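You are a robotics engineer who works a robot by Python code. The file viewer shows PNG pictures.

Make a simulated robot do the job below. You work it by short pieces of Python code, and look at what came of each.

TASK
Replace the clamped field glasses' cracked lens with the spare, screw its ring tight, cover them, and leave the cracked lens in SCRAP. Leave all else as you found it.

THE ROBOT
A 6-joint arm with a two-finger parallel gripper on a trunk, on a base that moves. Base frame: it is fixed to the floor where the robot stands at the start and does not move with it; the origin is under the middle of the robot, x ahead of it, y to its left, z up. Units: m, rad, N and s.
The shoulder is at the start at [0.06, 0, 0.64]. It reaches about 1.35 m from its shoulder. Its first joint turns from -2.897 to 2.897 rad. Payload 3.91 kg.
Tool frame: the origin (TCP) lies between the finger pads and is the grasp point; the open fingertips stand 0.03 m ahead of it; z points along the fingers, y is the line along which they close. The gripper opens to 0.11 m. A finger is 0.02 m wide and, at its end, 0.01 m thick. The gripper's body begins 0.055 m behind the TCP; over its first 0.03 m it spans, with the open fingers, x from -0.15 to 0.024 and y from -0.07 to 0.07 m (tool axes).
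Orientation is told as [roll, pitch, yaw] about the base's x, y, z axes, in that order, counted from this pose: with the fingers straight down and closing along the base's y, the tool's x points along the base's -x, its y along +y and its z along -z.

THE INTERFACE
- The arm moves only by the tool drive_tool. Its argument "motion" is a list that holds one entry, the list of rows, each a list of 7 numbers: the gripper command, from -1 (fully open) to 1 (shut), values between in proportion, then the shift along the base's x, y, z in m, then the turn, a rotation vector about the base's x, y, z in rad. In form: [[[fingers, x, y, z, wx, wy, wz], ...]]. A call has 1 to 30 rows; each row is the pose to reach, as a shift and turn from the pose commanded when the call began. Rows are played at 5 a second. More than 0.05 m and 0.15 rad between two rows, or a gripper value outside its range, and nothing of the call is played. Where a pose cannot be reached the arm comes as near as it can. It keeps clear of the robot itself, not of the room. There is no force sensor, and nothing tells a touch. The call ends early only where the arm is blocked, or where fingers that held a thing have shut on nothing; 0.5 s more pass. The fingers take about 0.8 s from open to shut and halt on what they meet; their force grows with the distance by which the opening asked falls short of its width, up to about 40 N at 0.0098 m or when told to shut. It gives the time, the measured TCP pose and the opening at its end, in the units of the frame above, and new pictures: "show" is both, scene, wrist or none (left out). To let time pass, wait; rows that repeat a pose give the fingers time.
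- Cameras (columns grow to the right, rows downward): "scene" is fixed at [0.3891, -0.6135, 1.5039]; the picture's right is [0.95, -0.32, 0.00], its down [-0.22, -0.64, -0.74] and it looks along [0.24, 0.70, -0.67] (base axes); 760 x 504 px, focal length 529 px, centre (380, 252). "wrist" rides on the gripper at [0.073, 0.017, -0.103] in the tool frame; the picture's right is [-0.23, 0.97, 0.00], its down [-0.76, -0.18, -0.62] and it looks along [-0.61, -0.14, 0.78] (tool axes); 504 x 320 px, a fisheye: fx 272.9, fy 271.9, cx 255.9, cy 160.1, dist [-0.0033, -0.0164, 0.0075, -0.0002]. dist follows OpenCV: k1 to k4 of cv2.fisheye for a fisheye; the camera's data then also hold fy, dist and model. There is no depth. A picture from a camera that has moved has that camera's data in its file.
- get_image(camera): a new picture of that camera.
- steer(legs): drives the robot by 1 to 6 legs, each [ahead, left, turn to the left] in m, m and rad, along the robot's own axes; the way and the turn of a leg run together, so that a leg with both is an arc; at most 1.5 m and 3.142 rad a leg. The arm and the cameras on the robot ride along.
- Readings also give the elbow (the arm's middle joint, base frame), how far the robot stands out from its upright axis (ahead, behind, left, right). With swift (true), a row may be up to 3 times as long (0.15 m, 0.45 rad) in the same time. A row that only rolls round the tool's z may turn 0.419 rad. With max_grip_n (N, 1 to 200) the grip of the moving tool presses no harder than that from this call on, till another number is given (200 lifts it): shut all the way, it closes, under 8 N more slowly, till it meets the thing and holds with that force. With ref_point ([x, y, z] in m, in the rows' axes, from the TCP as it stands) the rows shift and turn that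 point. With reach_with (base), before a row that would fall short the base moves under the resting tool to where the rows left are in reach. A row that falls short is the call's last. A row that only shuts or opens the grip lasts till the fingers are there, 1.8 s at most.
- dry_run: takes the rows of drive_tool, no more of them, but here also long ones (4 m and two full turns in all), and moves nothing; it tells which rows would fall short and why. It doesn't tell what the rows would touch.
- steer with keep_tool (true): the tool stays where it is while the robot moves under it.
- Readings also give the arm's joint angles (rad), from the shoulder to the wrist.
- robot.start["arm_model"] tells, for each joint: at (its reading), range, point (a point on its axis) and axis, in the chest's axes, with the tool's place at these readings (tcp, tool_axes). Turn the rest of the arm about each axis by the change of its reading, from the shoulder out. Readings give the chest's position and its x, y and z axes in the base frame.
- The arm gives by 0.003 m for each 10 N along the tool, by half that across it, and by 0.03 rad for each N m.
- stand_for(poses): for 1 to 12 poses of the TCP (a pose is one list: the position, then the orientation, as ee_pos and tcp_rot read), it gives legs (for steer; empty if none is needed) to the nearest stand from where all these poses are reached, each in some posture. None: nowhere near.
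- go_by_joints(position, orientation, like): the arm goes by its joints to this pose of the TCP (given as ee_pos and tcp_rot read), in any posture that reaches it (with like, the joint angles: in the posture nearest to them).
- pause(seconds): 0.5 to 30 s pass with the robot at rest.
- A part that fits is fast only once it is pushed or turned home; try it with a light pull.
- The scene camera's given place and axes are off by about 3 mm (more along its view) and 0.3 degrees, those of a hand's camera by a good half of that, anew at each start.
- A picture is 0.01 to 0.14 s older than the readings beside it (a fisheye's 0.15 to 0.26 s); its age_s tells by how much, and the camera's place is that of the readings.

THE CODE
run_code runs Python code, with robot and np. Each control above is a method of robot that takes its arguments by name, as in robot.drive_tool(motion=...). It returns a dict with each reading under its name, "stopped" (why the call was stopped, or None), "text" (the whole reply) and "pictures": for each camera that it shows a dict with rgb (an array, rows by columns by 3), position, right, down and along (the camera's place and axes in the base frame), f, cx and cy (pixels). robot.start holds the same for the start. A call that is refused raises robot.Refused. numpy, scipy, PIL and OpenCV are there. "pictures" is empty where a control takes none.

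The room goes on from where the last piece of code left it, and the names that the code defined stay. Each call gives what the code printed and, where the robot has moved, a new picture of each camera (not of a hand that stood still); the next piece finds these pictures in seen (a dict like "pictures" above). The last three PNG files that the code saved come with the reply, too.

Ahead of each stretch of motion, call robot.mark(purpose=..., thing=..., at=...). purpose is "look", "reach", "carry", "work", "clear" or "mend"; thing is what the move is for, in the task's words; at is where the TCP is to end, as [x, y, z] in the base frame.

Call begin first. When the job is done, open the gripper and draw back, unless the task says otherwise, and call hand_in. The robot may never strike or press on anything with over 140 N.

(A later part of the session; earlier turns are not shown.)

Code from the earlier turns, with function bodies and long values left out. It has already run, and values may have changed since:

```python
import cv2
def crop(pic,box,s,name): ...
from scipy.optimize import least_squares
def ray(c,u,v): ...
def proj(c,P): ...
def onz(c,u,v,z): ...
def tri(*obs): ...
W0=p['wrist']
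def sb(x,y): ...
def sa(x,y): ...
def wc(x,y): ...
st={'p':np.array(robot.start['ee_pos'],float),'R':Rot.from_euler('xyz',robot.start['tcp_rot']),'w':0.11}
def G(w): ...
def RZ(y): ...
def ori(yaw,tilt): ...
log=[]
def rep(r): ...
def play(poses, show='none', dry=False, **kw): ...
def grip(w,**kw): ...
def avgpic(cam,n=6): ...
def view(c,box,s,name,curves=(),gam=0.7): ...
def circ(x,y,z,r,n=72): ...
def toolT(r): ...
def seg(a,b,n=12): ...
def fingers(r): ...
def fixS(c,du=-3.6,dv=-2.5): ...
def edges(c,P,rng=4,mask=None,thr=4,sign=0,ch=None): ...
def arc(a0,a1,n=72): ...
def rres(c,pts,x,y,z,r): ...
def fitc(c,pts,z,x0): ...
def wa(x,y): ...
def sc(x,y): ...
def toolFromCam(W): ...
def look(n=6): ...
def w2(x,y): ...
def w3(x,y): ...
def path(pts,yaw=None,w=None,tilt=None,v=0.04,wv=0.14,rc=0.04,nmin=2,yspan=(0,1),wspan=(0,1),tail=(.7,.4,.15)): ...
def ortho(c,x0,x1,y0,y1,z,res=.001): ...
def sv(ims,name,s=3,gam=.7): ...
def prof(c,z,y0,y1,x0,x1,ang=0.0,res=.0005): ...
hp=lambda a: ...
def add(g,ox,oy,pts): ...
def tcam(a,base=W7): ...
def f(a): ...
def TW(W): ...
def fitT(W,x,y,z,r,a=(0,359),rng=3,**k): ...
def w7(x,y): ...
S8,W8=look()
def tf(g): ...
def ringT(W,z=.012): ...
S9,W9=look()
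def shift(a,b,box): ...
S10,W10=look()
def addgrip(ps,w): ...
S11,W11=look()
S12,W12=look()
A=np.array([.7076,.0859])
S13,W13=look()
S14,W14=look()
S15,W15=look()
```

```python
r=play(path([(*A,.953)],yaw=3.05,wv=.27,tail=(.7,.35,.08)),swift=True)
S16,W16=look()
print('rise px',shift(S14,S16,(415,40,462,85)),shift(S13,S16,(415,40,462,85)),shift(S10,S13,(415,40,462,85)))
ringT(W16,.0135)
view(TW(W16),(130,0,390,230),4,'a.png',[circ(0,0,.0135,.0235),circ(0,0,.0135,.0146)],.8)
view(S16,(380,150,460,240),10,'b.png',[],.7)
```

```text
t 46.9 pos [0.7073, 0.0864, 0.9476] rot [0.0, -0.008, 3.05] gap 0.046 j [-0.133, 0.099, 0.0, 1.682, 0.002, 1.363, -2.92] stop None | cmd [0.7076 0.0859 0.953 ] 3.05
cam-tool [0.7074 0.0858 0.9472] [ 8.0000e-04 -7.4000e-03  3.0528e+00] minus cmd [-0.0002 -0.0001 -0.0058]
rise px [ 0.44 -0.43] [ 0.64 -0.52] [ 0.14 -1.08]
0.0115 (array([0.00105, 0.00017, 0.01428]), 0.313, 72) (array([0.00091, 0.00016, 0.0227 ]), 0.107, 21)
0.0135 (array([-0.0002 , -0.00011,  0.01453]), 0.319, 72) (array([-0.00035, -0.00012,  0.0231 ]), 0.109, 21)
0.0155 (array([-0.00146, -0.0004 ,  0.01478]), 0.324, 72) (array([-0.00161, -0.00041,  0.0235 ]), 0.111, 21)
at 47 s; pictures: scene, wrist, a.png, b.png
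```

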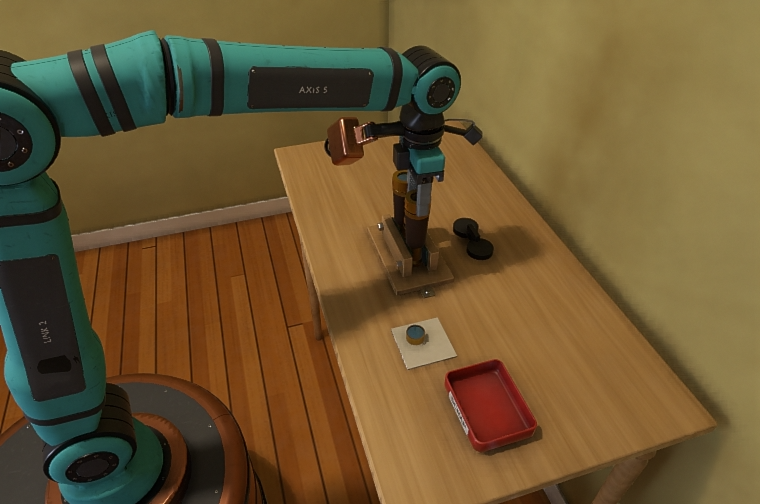

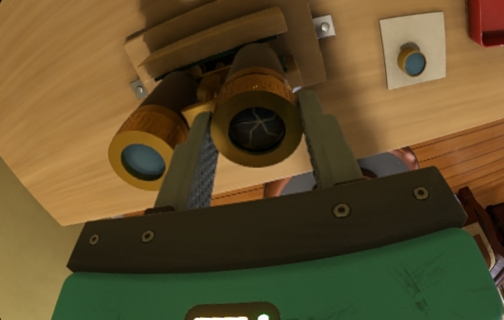

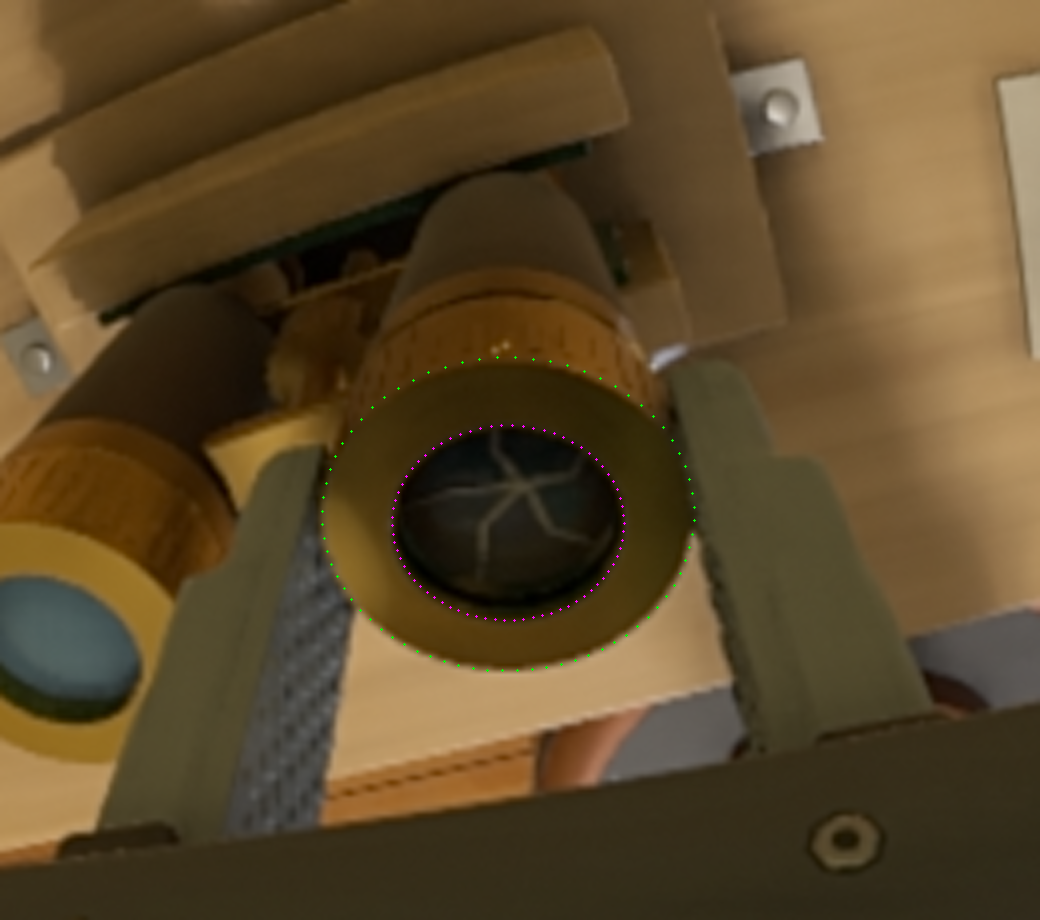

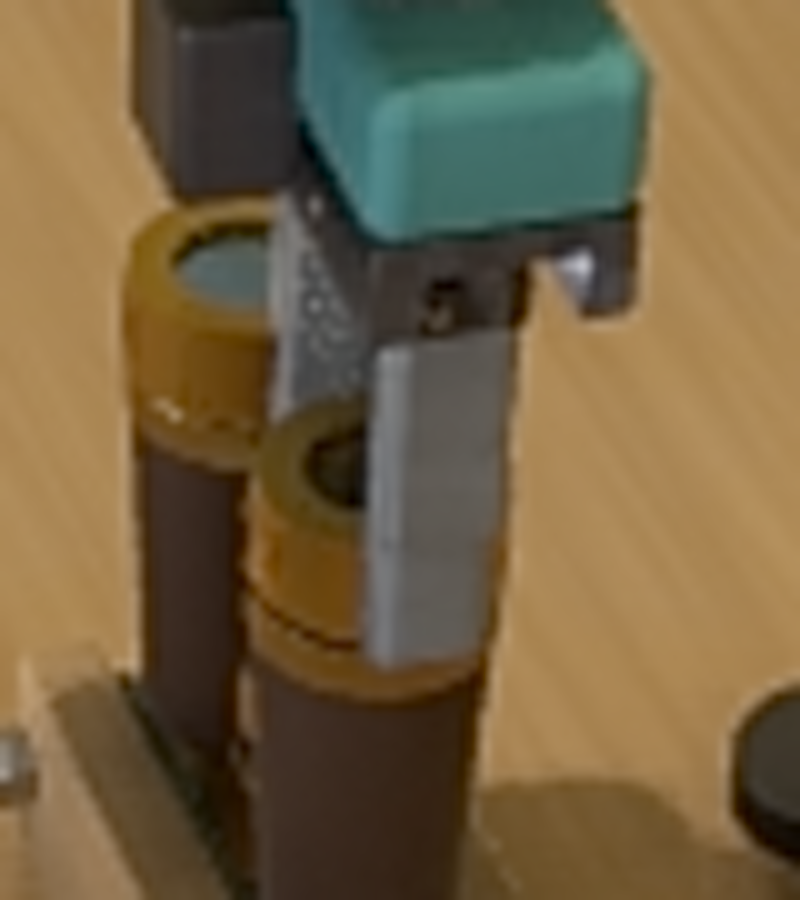

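```python
def collar(W):
    c=TW(W)
    e=fitT(W,0,0,.0135,.0145,sign=1,rng=3); x,y,_=fitc(c,e,.0135,[0,0,.014])[0]
    e=edges(c,circ(x,y,.046,.0228,144),4,arc(-30,30,144),ch=[-1,-.3,1.3],thr=1)
    o=least_squares(lambda z:rres(c,e,x,y,z[0],.0228)*1000,[.046],loss='soft_l1',f_scale=.1)
    return round(o.x[0]*1000,2),len(e)
for n,W,t in [('8',W8,0),('9',W9,.915),('10',W10,.915),('11',W11,.915),('12',W12,1.416),('13',W13,1.83),('14',W14,1.83),('15',W15,2.33),('16',W16,2.745)]: print(n,t,collar(W))
```

```text
8 0 (np.float64(46.04), 25)
9 0.915 (np.float64(47.13), 25)
10 0.915 (np.float64(47.24), 25)
11 0.915 (np.float64(46.7), 25)
12 1.416 (np.float64(47.13), 25)
13 1.83 (np.float64(48.09), 25)
14 1.83 (np.float64(47.67), 25)
15 2.33 (np.float64(48.22), 25)
16 2.745 (np.float64(48.6), 25)
at 47 s; pictures: none, as the robot has not moved
```

```python
A=np.array([.7077,.0860])
robot.mark(purpose='reach',thing="cracked lens's ring",at=[*A,.9465])
r=play(addgrip([(np.array([*A,.9465]),st['yaw'],st['tilt'],0.0)],0.058))
r=play(addgrip(path([(*A,.9465)],yaw=-2.70,wv=.40),0.0),swift=True)
S17,W17=look()
ringT(W17,.0135)
robot.mark(purpose='work',thing="cracked lens's ring",at=[*A,.953])
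r=play(path([(*A,.953)],yaw=0.45,wv=.27,tail=(.7,.35,.08)),swift=True)
S18,W18=look()
print(collar(W17),collar(W18))
view(TW(W18),(130,0,390,230),4,'a.png',[circ(0,0,.0135,.0235),circ(0,0,.0135,.0146)],.8)
view(S18,(380,150,460,240),10,'b.png',[],.7)
```

```text
t 47.9 pos [0.7078, 0.0861, 0.9474] rot [0.0, -0.008, 3.052] gap 0.0581 j [-0.133, 0.101, 0.0, 1.681, 0.002, 1.363, -2.922] stop None | cmd [0.7077 0.086  0.9465] 3.05
t 52.4 pos [0.7069, 0.0857, 0.9481] rot [0.002, -0.008, -2.702] gap 0.0459 j [-0.134, 0.101, 0.0, 1.681, -0.005, 1.363, 2.84] stop None | cmd [0.7077 0.086  0.9465] -2.7
cam-tool [0.7077 0.0848 0.9484] [ 0.0038 -0.0042 -2.7012] minus cmd [-0.     -0.0012  0.0019]
0.0115 (array([0.00104, 0.00028, 0.01418]), 0.413, 72) (array([0.00099, 0.00027, 0.02265]), 0.149, 21)
0.0135 (array([-0.00021, -0.     ,  0.01443]), 0.42, 72) (array([-2.600e-04, -2.000e-05,  2.305e-02]), 0.152, 21)
0.0155 (array([-0.00147, -0.00029,  0.01468]), 0.428, 72) (array([-0.00152, -0.0003 ,  0.02345]), 0.155, 21)
t 56.1 pos [0.7068, 0.0868, 0.9539] rot [-0.001, -0.002, 0.45] gap 0.0459 j [-0.133, 0.096, 0.0, 1.674, 0.0, 1.365, -0.318] stop None | cmd [0.7077 0.086  0.953 ] 0.45
cam-tool [0.708  0.0856 0.9539] [-7.000e-04 -3.000e-04  4.506e-01] minus cmd [ 0.0003 -0.0004  0.0009]
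(np.float64(47.89), 25) (np.float64(52.36), 25)
at 56 s; pictures: scene, wrist, a.png, b.png
```

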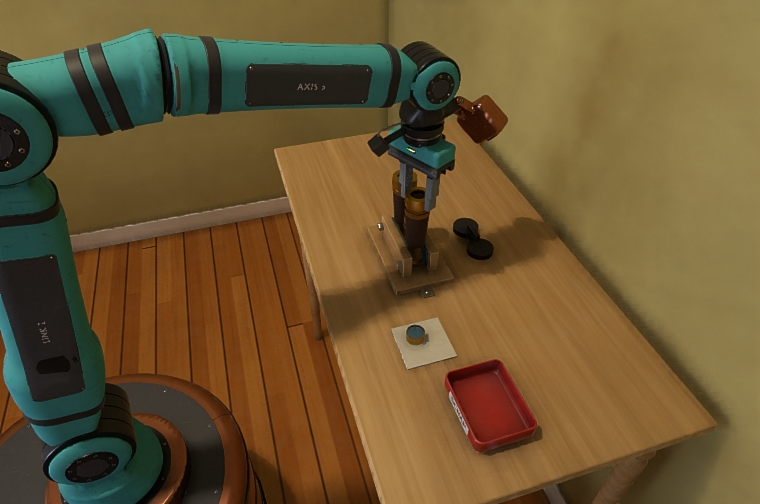

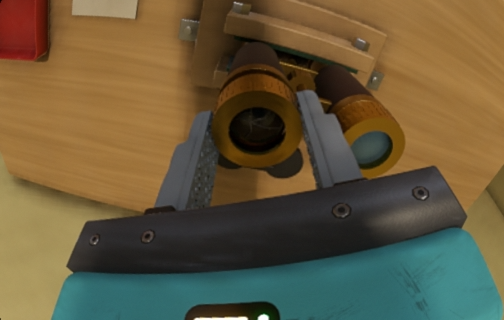

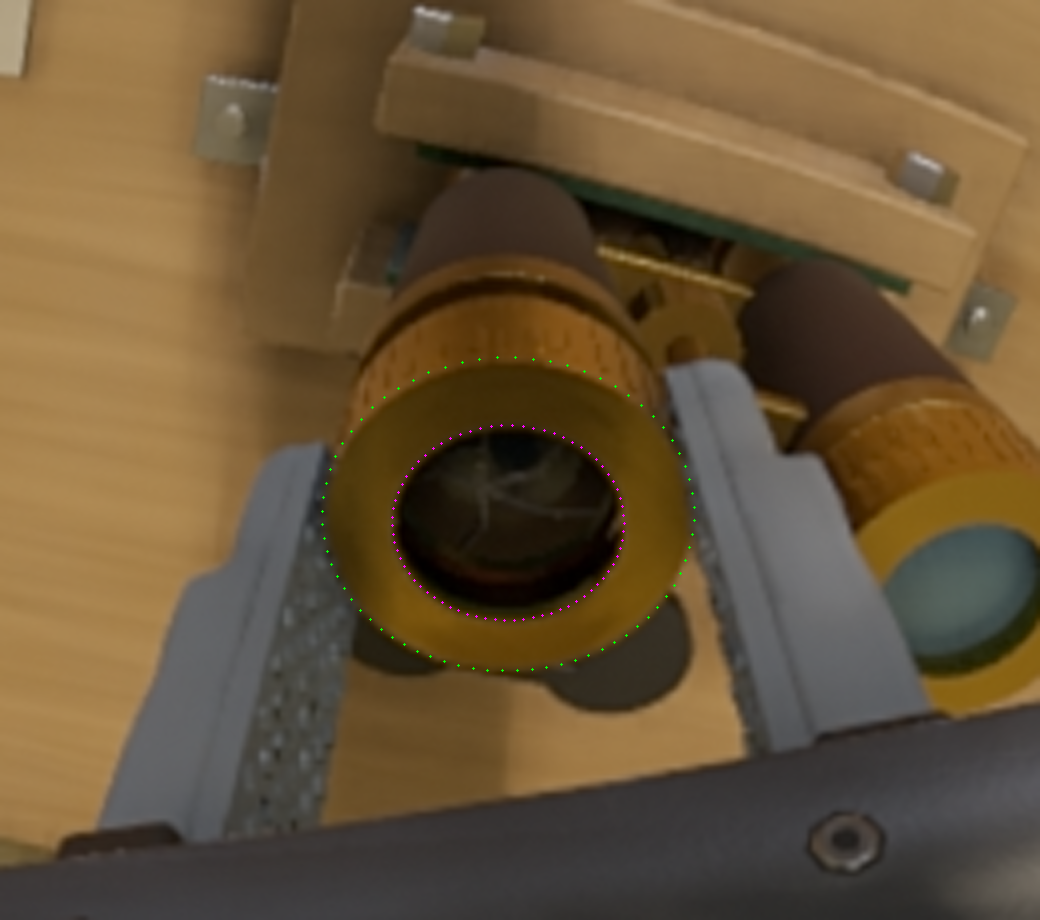

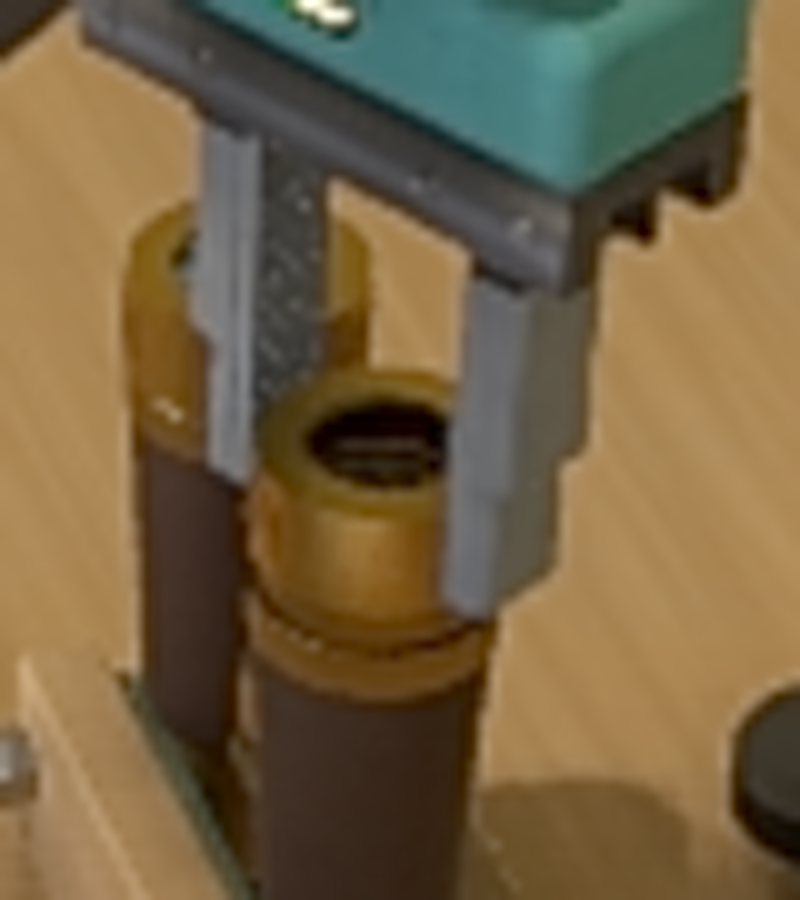

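```python
c=TW(W18)
e=edges(c,circ(0,0,.0345,.0232,144),3,arc(-35,35,144),sign=-1)
o=least_squares(lambda z:rres(c,e,-.0002,0,z[0],.0232)*1000,[.034],loss='soft_l1',f_scale=.1);print('ring bottom',o.x,len(e))
Sx=fixS(avgpic('scene',20))
def quad(c,pts,w=700,h=200):
    M=cv2.getPerspectiveTransform(np.float32([[60,40],[w-60,40],[w-60,h-40],[60,h-40]]),np.float32(pts))
    return cv2.warpPerspective(c.get('rgbf',c['rgb']).astype(np.float32),M,(w,h),flags=cv2.INTER_CUBIC|cv2.WARP_INVERSE_MAP)
q1=quad(Sx,[sb(*q)[1:] for q in [(352,455),(443,645),(433,675),(343,487)]])
q2=quad(W0,[((x+.5)/8-.5,150+(y+.5)/8-.5) for x,y in [(385,200),(280,220),(303,183),(408,163)]])
sv([np.vstack([q1,q2])],'a.png',1,1)
```

```text
ring bottom [0.03550956] 29
at 56 s; pictures: a.png
```

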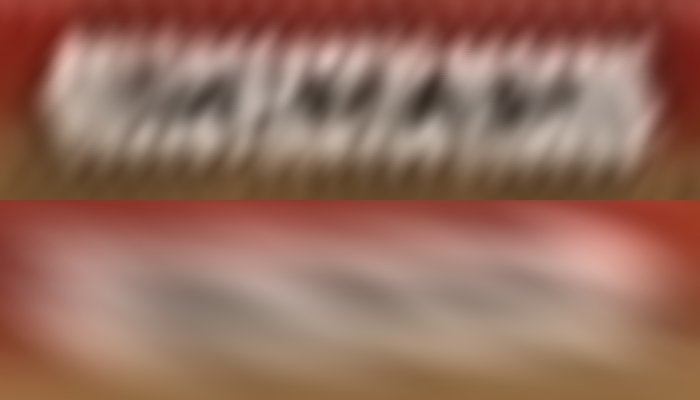

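```python
def slowfast(pts,slow0=0,slow1=0,vs=.012,v=.04,yaw=None,w=None,tilt=None,rc=.04,yspan=(0,1),wspan=(0,1),wv=.14):
    # one flowing path, slow over its first slow0 and last slow1 metres
    fine=path(pts,yaw=yaw,w=w,tilt=tilt,v=.0004,wv=.002,rc=rc,yspan=yspan,wspan=wspan)
    fine=[(st['p'].copy(),st['yaw'],st['tilt'].copy(),st['w'])]+fine
    P=np.array([q[0] for q in fine]);Y=np.array([q[1] for q in fine]);d=np.linalg.norm(np.diff(P,axis=0),axis=1);L=np.r_[0,np.cumsum(d)];m=(L[1:]+L[:-1])/2
    vm=np.minimum(v,wv*d/np.maximum(np.abs(np.diff(Y)),1e-9));vm[m<slow0]=np.minimum(vm[m<slow0],vs);k=m>L[-1]-slow1;vm[k]=np.minimum(vm[k],vs)
    vm=np.minimum(vm,np.sqrt(2*.012*m));vm=np.minimum(vm,.0008+1.1*(L[-1]-m))
    for i in range(1,len(vm)): vm[i]=min(vm[i],np.sqrt(vm[i-1]**2+2*.012*d[i]))
    for i in range(len(vm)-2,-1,-1): vm[i]=min(vm[i],np.sqrt(vm[i+1]**2+2*.012*d[i]))
    T=np.r_[0,np.cumsum(d/vm)];n=int(np.ceil(T[-1]))
    return [fine[min(int(np.searchsorted(T,T[-1]*(i+1)/n-1e-9)),len(fine)-1)] for i in range(n)]
RP=np.array([.81,-.05,.7915])
ps=slowfast([(*A,1.005),(RP[0],RP[1],.985),RP],slow0=.022,slow1=.01,rc=[.03,.07])
print(len(ps));play(ps,dry=True)
robot.mark(purpose='carry',thing="cracked lens's ring",at=RP.tolist())
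r=play(ps)
S19,W19=look()
ringT(W19,.0135)
view(S19,(385,160,445,230),13,'a.png',[],.7)
view(S19,(460,230,560,340),8,'b.png',fingers(r),.7)
```

```text
16
every row is in reach
t 59.4 pos [0.8108, -0.0497, 0.7932] rot [0.002, -0.005, 0.449] gap 0.0459 j [0.066, 0.319, 0.0, 1.681, 0.002, 1.134, -0.517] stop None | cmd [ 0.81   -0.05    0.7915] 0.45
cam-tool [ 0.811  -0.0505  0.7941] [-0.0005 -0.0007  0.4511] minus cmd [ 0.001  -0.0005  0.0026]
0.0115 (array([0.00092, 0.00029, 0.01423]), 0.169, 72) (array([0.00097, 0.00028, 0.02278]), 0.1, 21)
0.0135 (array([-3.300e-04,  1.000e-05,  1.448e-02]), 0.172, 72) (array([-0.00029, -0.     ,  0.02318]), 0.102, 21)
0.0155 (array([-0.00159, -0.00028,  0.01473]), 0.175, 72) (array([-0.00154, -0.00028,  0.02358]), 0.104, 21)
at 59 s; pictures: scene, wrist, a.png, b.png
```

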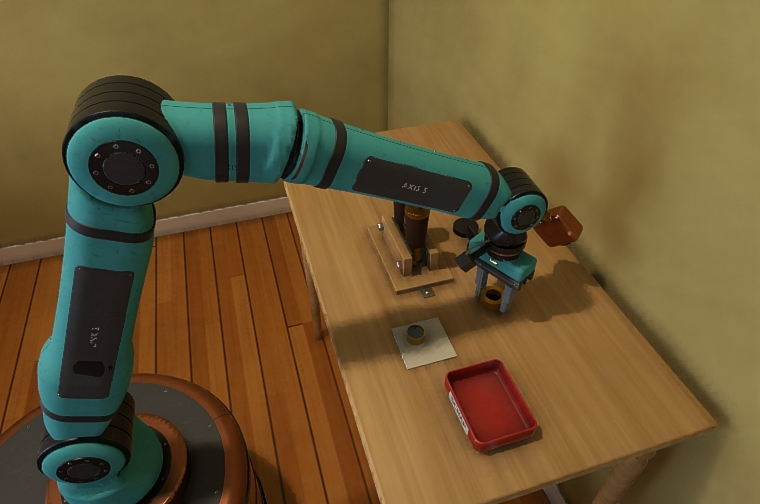

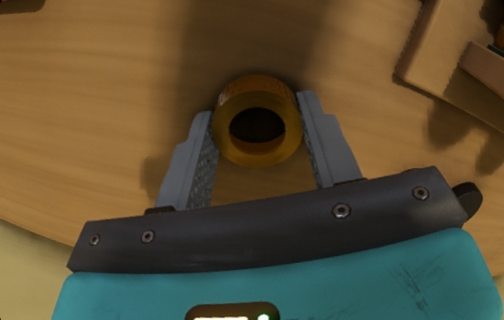

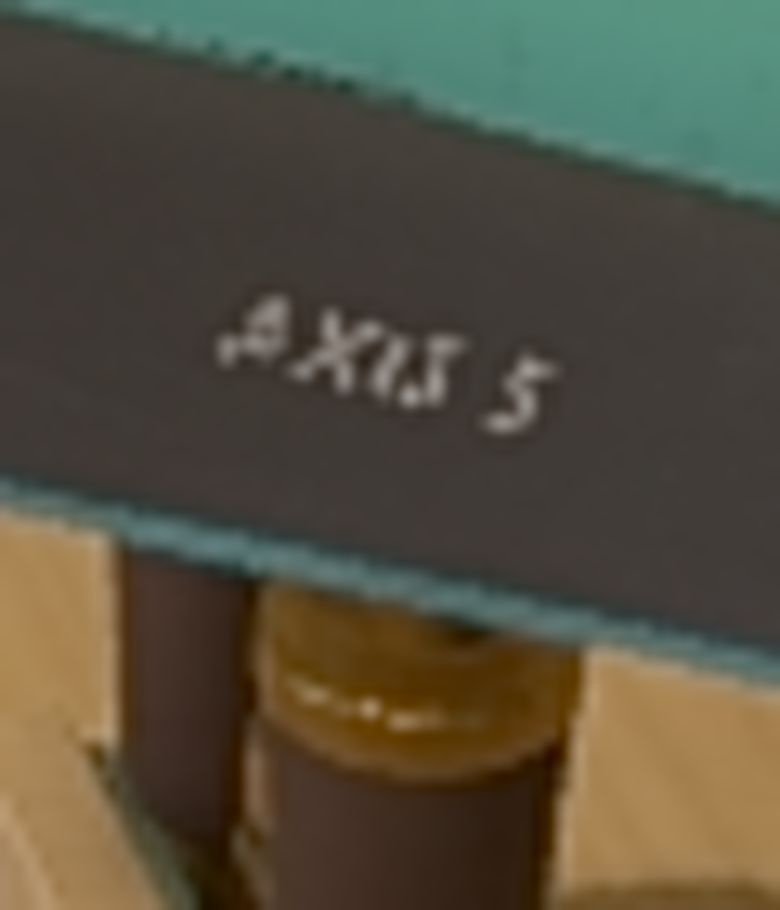

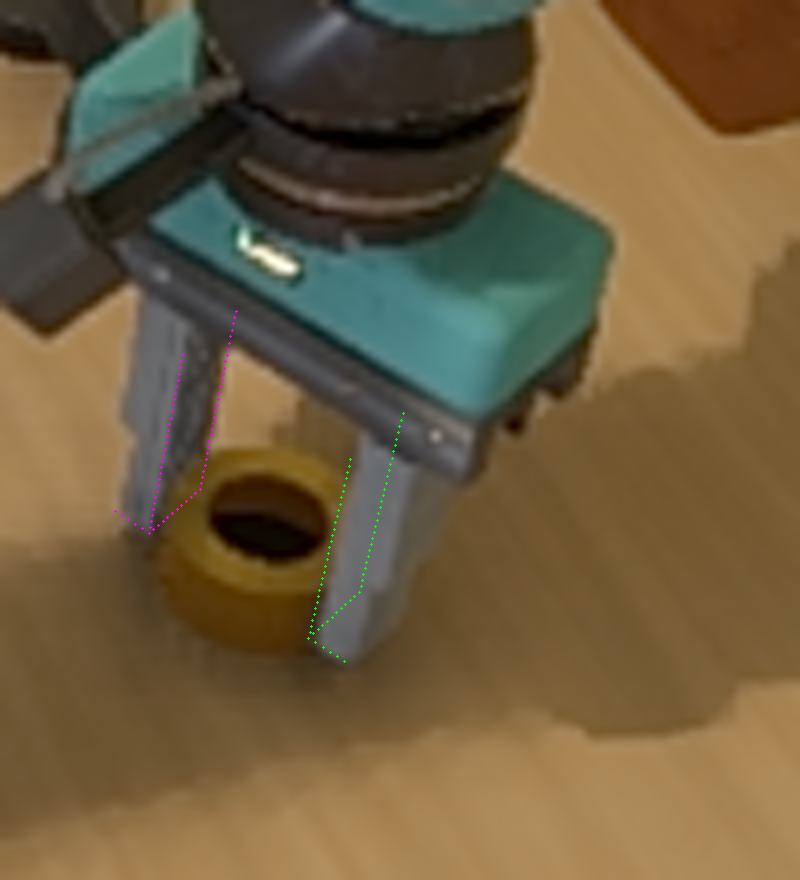

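```python
robot.mark(purpose='clear',thing="cracked lens's ring",at=RP.tolist())
r=grip(0.060)
S20,W20=look()
ringT(W20,.0135)
robot.mark(purpose='reach',thing="cracked lens",at=[*A,.95])
ps=slowfast([(RP[0],RP[1],.99),(*A,1.01),(*A,.975)],slow0=.02,w=.048,wspan=(.3,.9),rc=[.07,.03])
r=play(ps)
S21,W21=look()
cs=[circ(*A,.927,.0165),circ(*A,.917,.02),circ(*A,.909,.023)]
view(W21,(180,20,340,160),6,'a.png',[],.8)
view(W21,(180,20,340,160),6,'c.png',cs,.8)
view(S21,(385,160,445,230),13,'b.png',cs,.7)
```

```text
t 60.0 pos [0.8104, -0.0496, 0.7925] rot [0.003, -0.005, 0.449] gap 0.06 j [0.068, 0.321, 0.0, 1.682, 0.005, 1.133, -0.518] stop None | cmd [ 0.81   -0.05    0.7915] 0.45
cam-tool [ 0.8104 -0.0504  0.7923] [ 0.0016 -0.0015  0.4491] minus cmd [ 0.0004 -0.0004  0.0008]
0.0115 (array([ 1.900e-04, -5.000e-05,  1.438e-02]), 0.118, 72) (array([ 0.00039, -0.00014,  0.02319]), 0.082, 21)
0.0135 (array([-0.00108, -0.00034,  0.01464]), 0.12, 72) (array([-0.00088, -0.00043,  0.0236 ]), 0.084, 21)
0.0155 (array([-0.00235, -0.00063,  0.01489]), 0.122, 72) (array([-0.00214, -0.00072,  0.024  ]), 0.085, 21)
t 63.5 pos [0.7068, 0.0861, 0.9757] rot [0.002, -0.007, 0.449] gap 0.0497 j [-0.133, 0.093, 0.0, 1.639, 0.002, 1.401, -0.316] stop None | cmd [0.7077 0.086  0.975 ] 0.45
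cam-tool [0.7092 0.087  0.9761] [ 0.0018 -0.0022  0.4489] minus cmd [0.0015 0.001  0.0011]
at 63 s; pictures: scene, wrist, a.png, c.png, b.png
```

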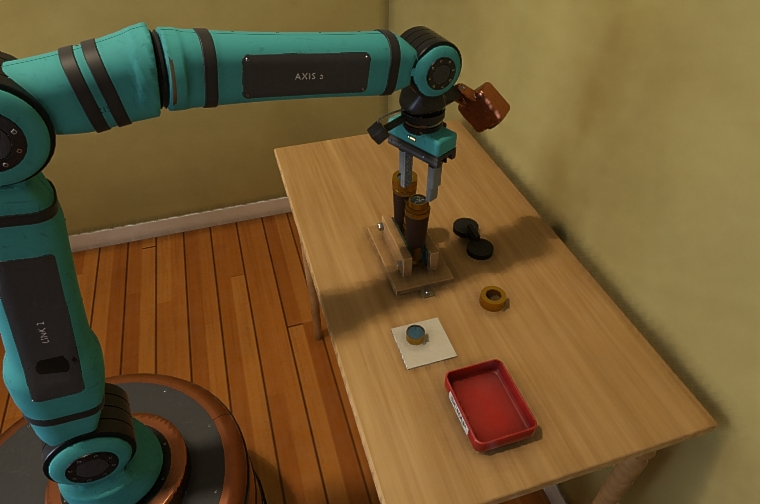

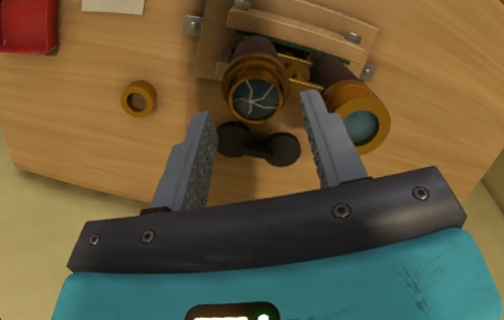

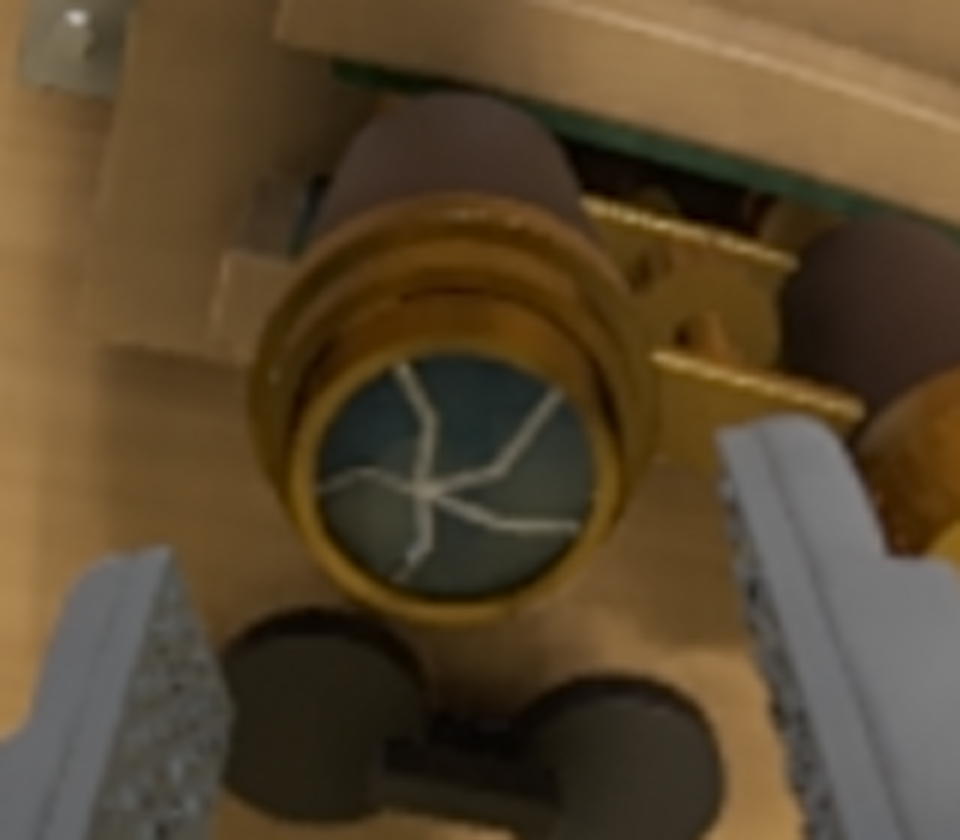

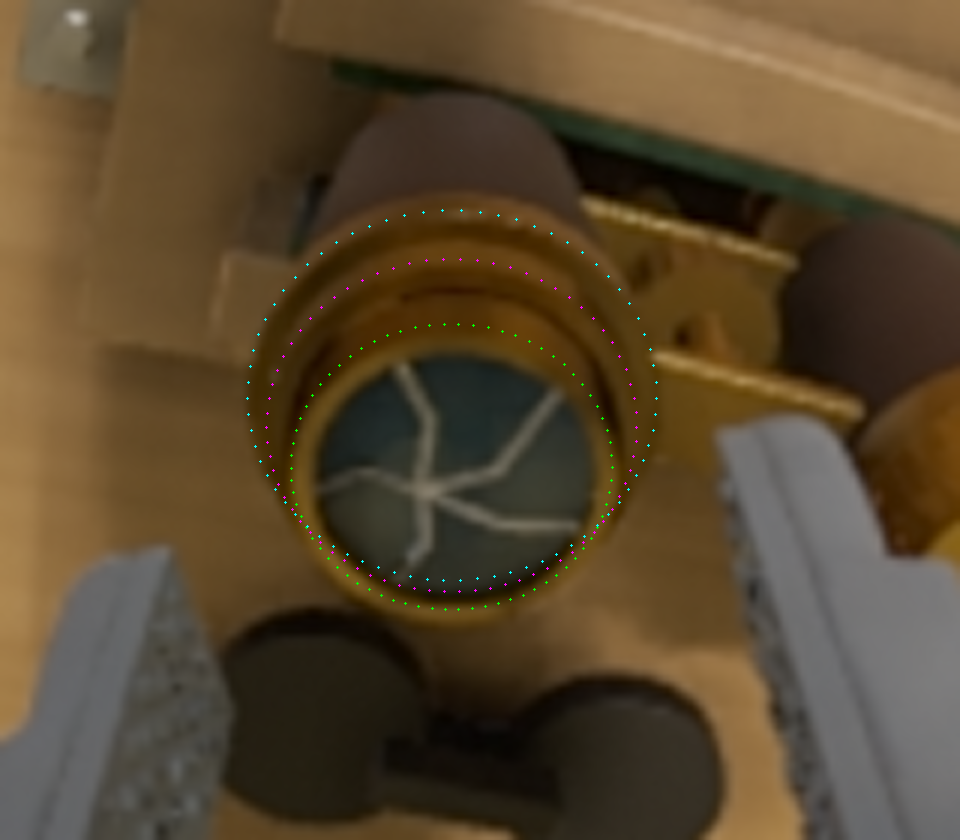

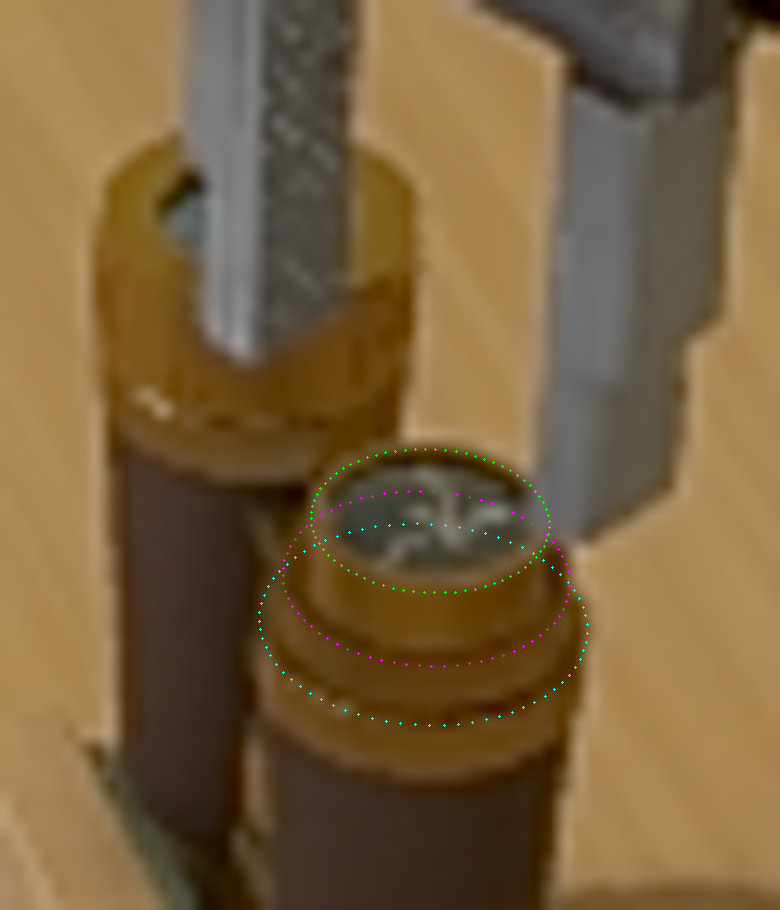

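```python
def lensT(W,z,x=0,y=0,rng=3,show=True):
    c=TW(W)
    ei=edges(c,circ(x,y,z,.0143),rng,None,ch=[1,0,-1],thr=1.5)
    res=[]
    for zz in (z-.002,z,z+.002):
        res.append(fitc(c,ei,zz,[x,y,.014]))
        if show: print(round(zz,4),res[-1])
    return res[1][0]
lensT(W21,.048)
c=TW(W21)
def w21(x,y): return (180+(x+.5)/6-.5,20+(y+.5)/6-.5)
eo=np.array([w21(*q) for q in [(291,480),(455,336),(620,478),(455,627),(340,585),(570,585)]])
print([fitc(c,eo,z,[0,0,.0165]) for z in (.046,.048,.05)])
for z in (.057,.059,.061,.063): print(z,onz(c,*w21(455,291),z).round(4))
print('collar',[ (z,fitc(c,np.array([w21(*q) for q in [(247,400),(455,208),(659,400),(305,272),(603,272)]]),z,[0,0,.023])[0]) for z in (.065,.067,.069)])
# spare
print(tri(sb(178,160),(W8,130+987/4-.375,537/4-.375)),tri(sb(178,160),(W10,414,69.5)))
print([onz(*sb(178,160),z).round(4) for z in (.776,.778,.78)])
view(S21,(395,315,440,355),20,'a.png',[circ(.641,-.0845,.778,.0165),circ(.641,-.0845,.759,.0165)],.8)
```

```text
0.046 (array([ 0.00199, -0.00022,  0.01418]), 0.079, 72)
0.048 (array([ 0.00104, -0.00044,  0.01437]), 0.081, 72)
0.05 (array([ 9.000e-05, -6.700e-04,  1.456e-02]), 0.082, 72)
[(array([ 0.00143, -0.00025,  0.01646]), 0.039, 6), (array([ 0.00048, -0.00047,  0.01669]), 0.039, 6), (array([-0.00048, -0.0007 ,  0.01691]), 0.04, 6)]
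0.057 [0.0182 0.0036 0.057 ]
0.059 [0.0175 0.0035 0.059 ]
0.061 [0.0169 0.0033 0.061 ]
0.063 [0.0162 0.0032 0.063 ]
collar [(0.065, array([ 0.00221, -0.00032,  0.0227 ])), (0.067, array([ 0.00137, -0.00052,  0.02297])), (0.069, array([ 0.00053, -0.00072,  0.02324]))]
(array([ 0.6419, -0.0829,  0.7768]), [0.0005, 0.0005]) (array([ 0.6417, -0.0835,  0.7776]), [0.0005, 0.0005])
[array([ 0.6427, -0.0826,  0.776 ]), array([ 0.642 , -0.0841,  0.778 ]), array([ 0.6413, -0.0856,  0.78  ])]
at 63 s; pictures: a.png
```

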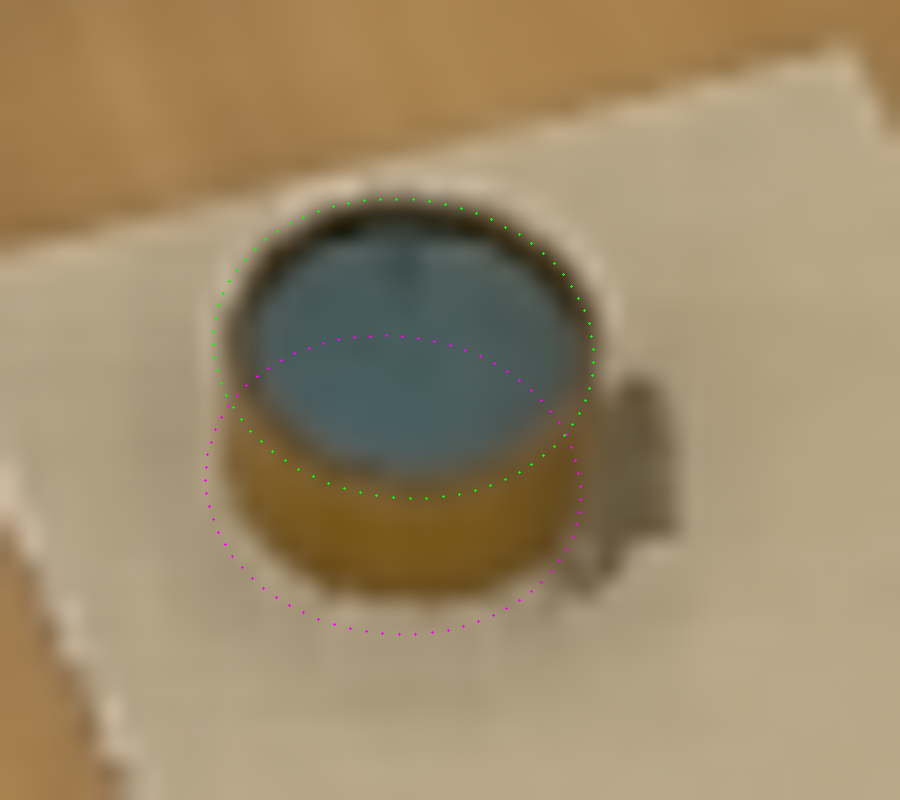

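```python
robot.mark(purpose='reach',thing="cracked lens",at=[*A,.948])
r=play(addgrip(slowfast([(*A,.948)],slow1=.02,w=.046),0.0),max_grip_n=7)
S22,W22=look()
L22=lensT(W22,.021)
view(TW(W22),(180,40,340,180),6,'a.png',[circ(0,0,.021,.0165),circ(0,0,.021,.0143)],.8)
view(S22,(385,160,445,230),13,'b.png',[],.7)
```

```text
t 65.3 pos [0.7072, 0.0861, 0.9478] rot [0.002, -0.005, 0.449] gap 0.0407 j [-0.133, 0.098, 0.0, 1.682, 0.0, 1.354, -0.316] stop None | cmd [0.7077 0.086  0.948 ] 0.45
cam-tool [0.7087 0.0861 0.949 ] [-2.000e-04 -2.200e-03  4.495e-01] minus cmd [0.001  0.0001 0.001 ]
0.019 (array([0.00054, 0.00016, 0.01429]), 0.293, 72)
0.021 (array([-0.00065, -0.00011,  0.01453]), 0.298, 72)
0.023 (array([-0.00183, -0.00038,  0.01476]), 0.303, 72)
at 65 s; pictures: scene, wrist, a.png, b.png
```

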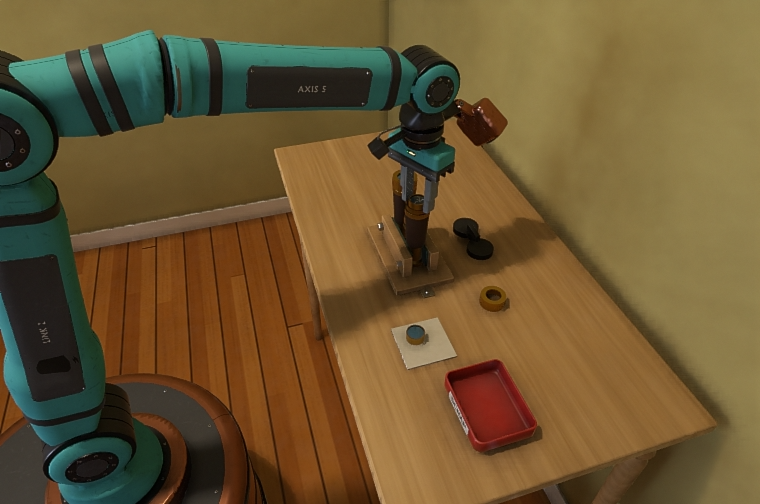

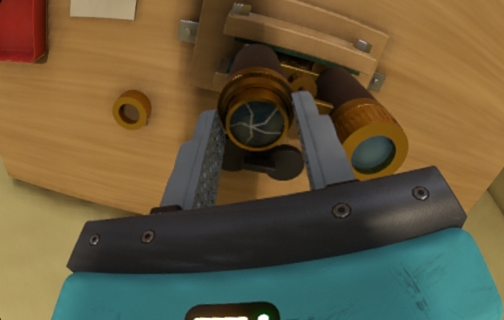

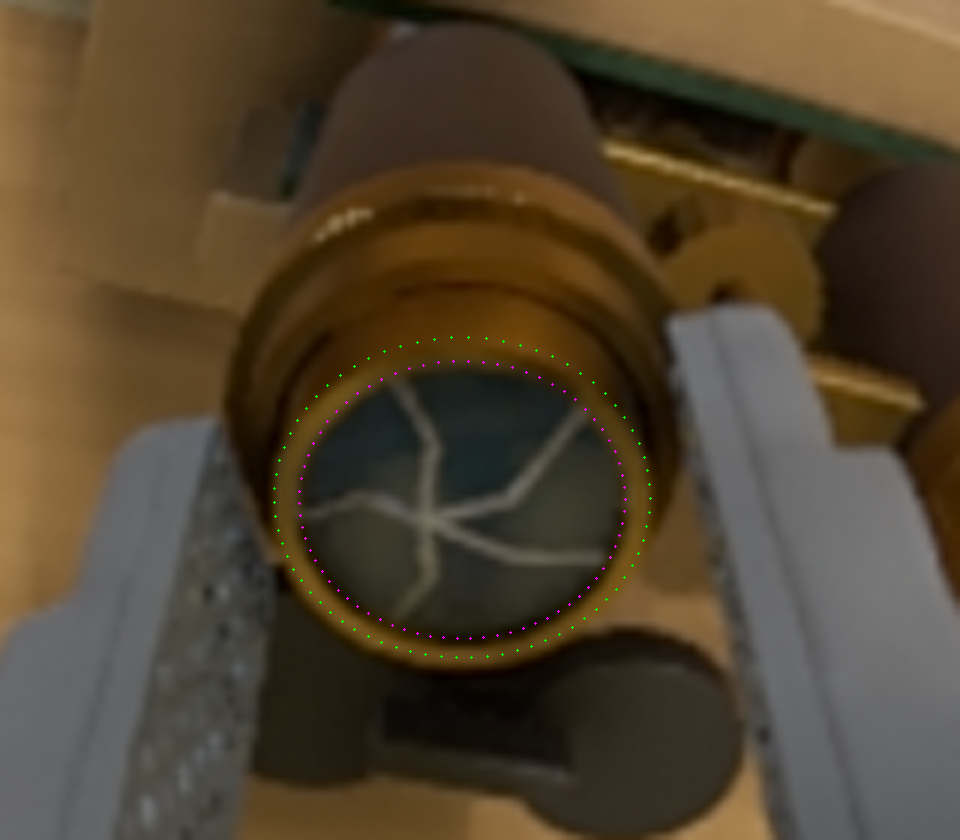

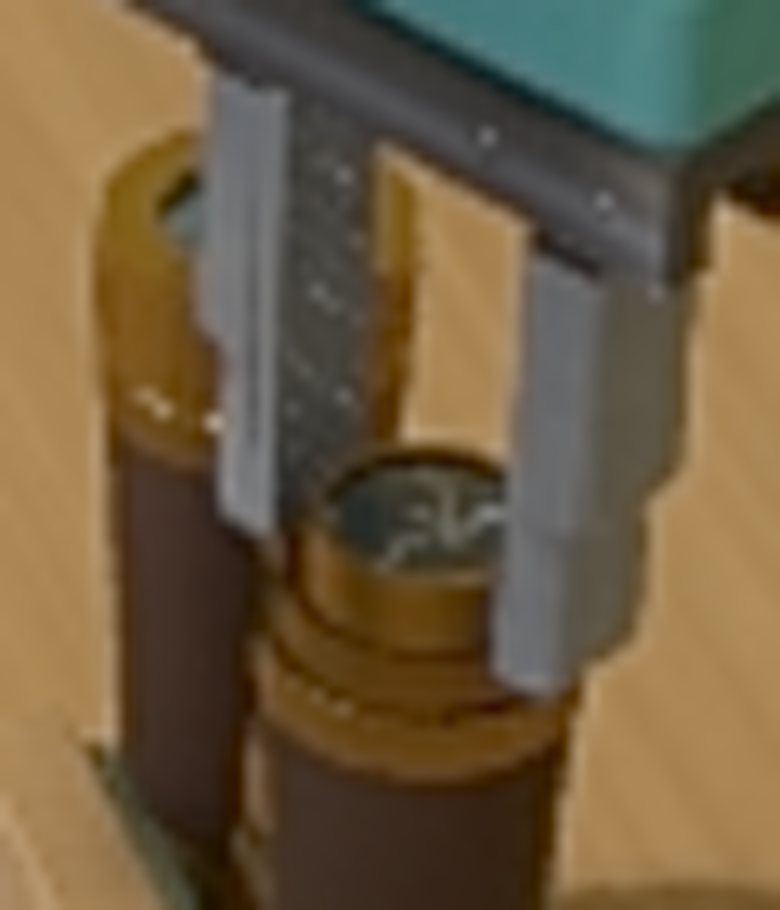

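```python
import time
time.sleep(1.5)
q=robot.get_image(camera='wrist');print(q.keys(),q.get('text'))
S23,W23=look()
view(TW(W23),(180,40,340,180),7,'a.png',[circ(0,0,.030,.0203),circ(0,0,.039,.0232)],.7)
view(S23,(395,180,440,230),20,'b.png',[circ(.708,.086,.918,.0203),circ(.708,.086,.928,.0165)]+fingers(r),.7)
print(log[-1]['text'])
```

```text
dict_keys(['stopped', 'text', 'taken', 'pictures']) taken
cam-tool [0.7087 0.0861 0.949 ] [-2.000e-04 -2.200e-03  4.495e-01] minus cmd [0.001  0.0001 0.001 ]
time_s: 65.3
ee_pos: [0.7072, 0.0861, 0.9478]
tcp_rot: [0.002, -0.005, 0.449]
finger_gap: 0.0407
joint angles: [-0.133, 0.098, 0.0, 1.682, 0.0, 1.354, -0.316]
elbow: [0.1657, 0.012, 1.2252]
joints allow a turn about the tool's z of: [3.316, -2.618]
robot x, y, heading: [0.0035, 0.0005, 0.001]
stands out: [0.875, 0.305, 0.305, 0.305]
chest position: [0.0632, 0.0002, 0.6403]
chest axes: [[1.0, 0.0, -0.0036], [0.0, 1.0, -0.0003], [0.0036, 0.0003, 1.0]]
at 65 s; pictures: a.png, b.png
```

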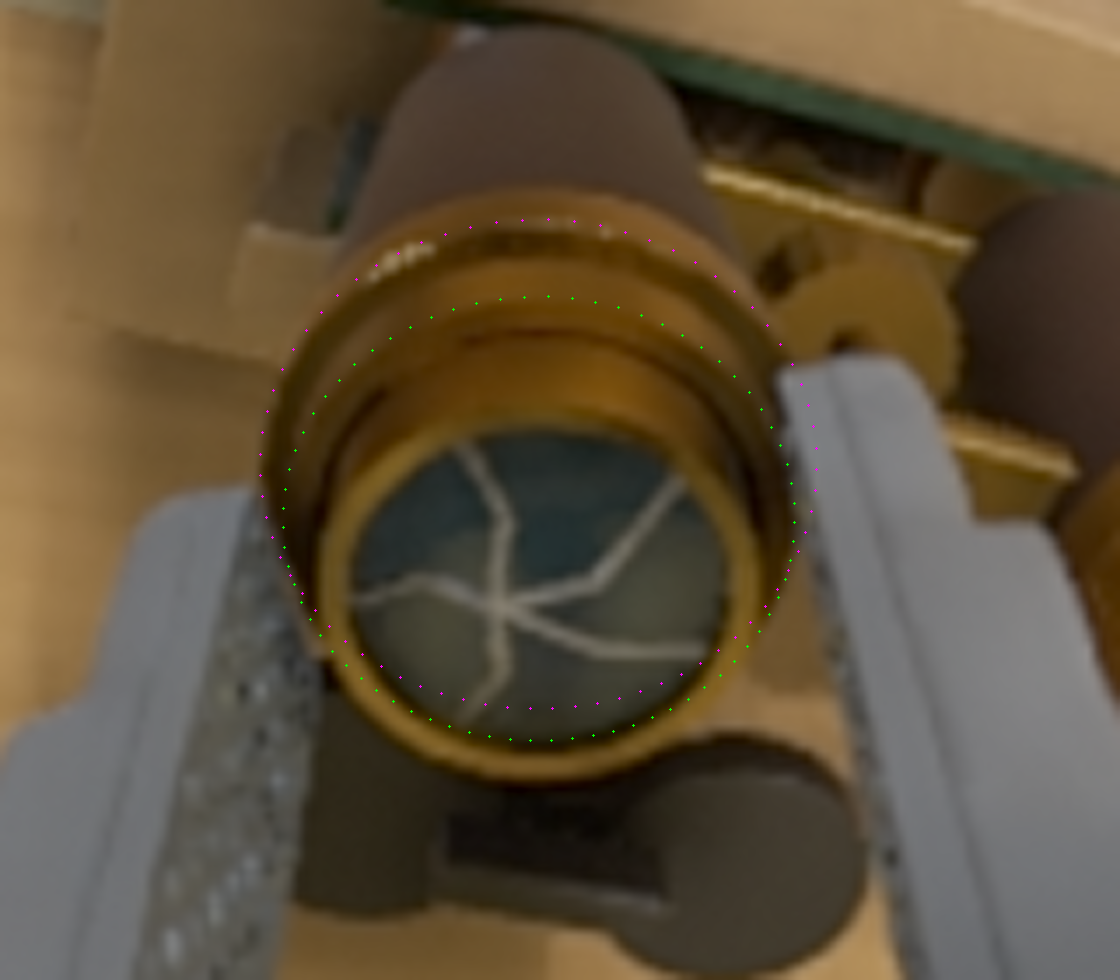

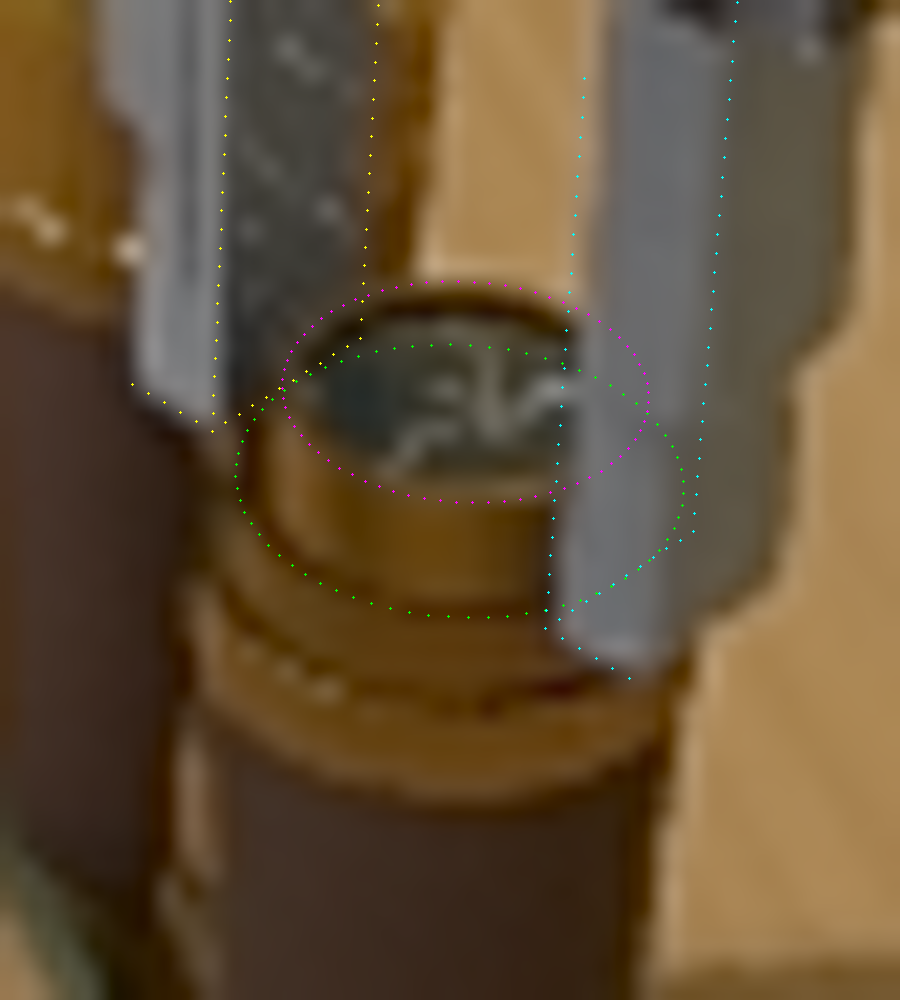

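```python
robot.mark(purpose='mend',thing="cracked lens",at=[*A,.952])
P_=lambda z,w,xy=None:(np.array([*(A if xy is None else xy),z]),st['yaw'],st['tilt'].copy(),w)
r=play([P_(.948,.045),P_(.951,.045),P_(.952,.045),P_(.952,0.0)])
S24,W24=look()
L24=lensT(W24,.023)
view(TW(W24),(180,40,340,180),6,'a.png',[circ(0,0,.023,.0165),circ(0,0,.023,.0143)],.8)
view(S24,(395,180,440,230),20,'b.png',[],.7)
```

```text
t 67.6 pos [0.7075, 0.0849, 0.952] rot [0.0, 0.002, 0.448] gap 0.0322 j [-0.133, 0.098, 0.0, 1.676, 0.0, 1.367, -0.316] stop None | cmd [0.7077 0.086  0.952 ] 0.45
cam-tool [0.7078 0.0857 0.9524] [0.0016 0.0022 0.45  ] minus cmd [ 0.0001 -0.0003  0.0004]
0.021 (array([0.0007 , 0.00031, 0.01412]), 0.094, 72)
0.023 (array([-4.600e-04,  4.000e-05,  1.435e-02]), 0.095, 72)
0.025 (array([-0.00162, -0.00022,  0.01458]), 0.097, 72)
at 68 s; pictures: scene, wrist, a.png, b.png
```

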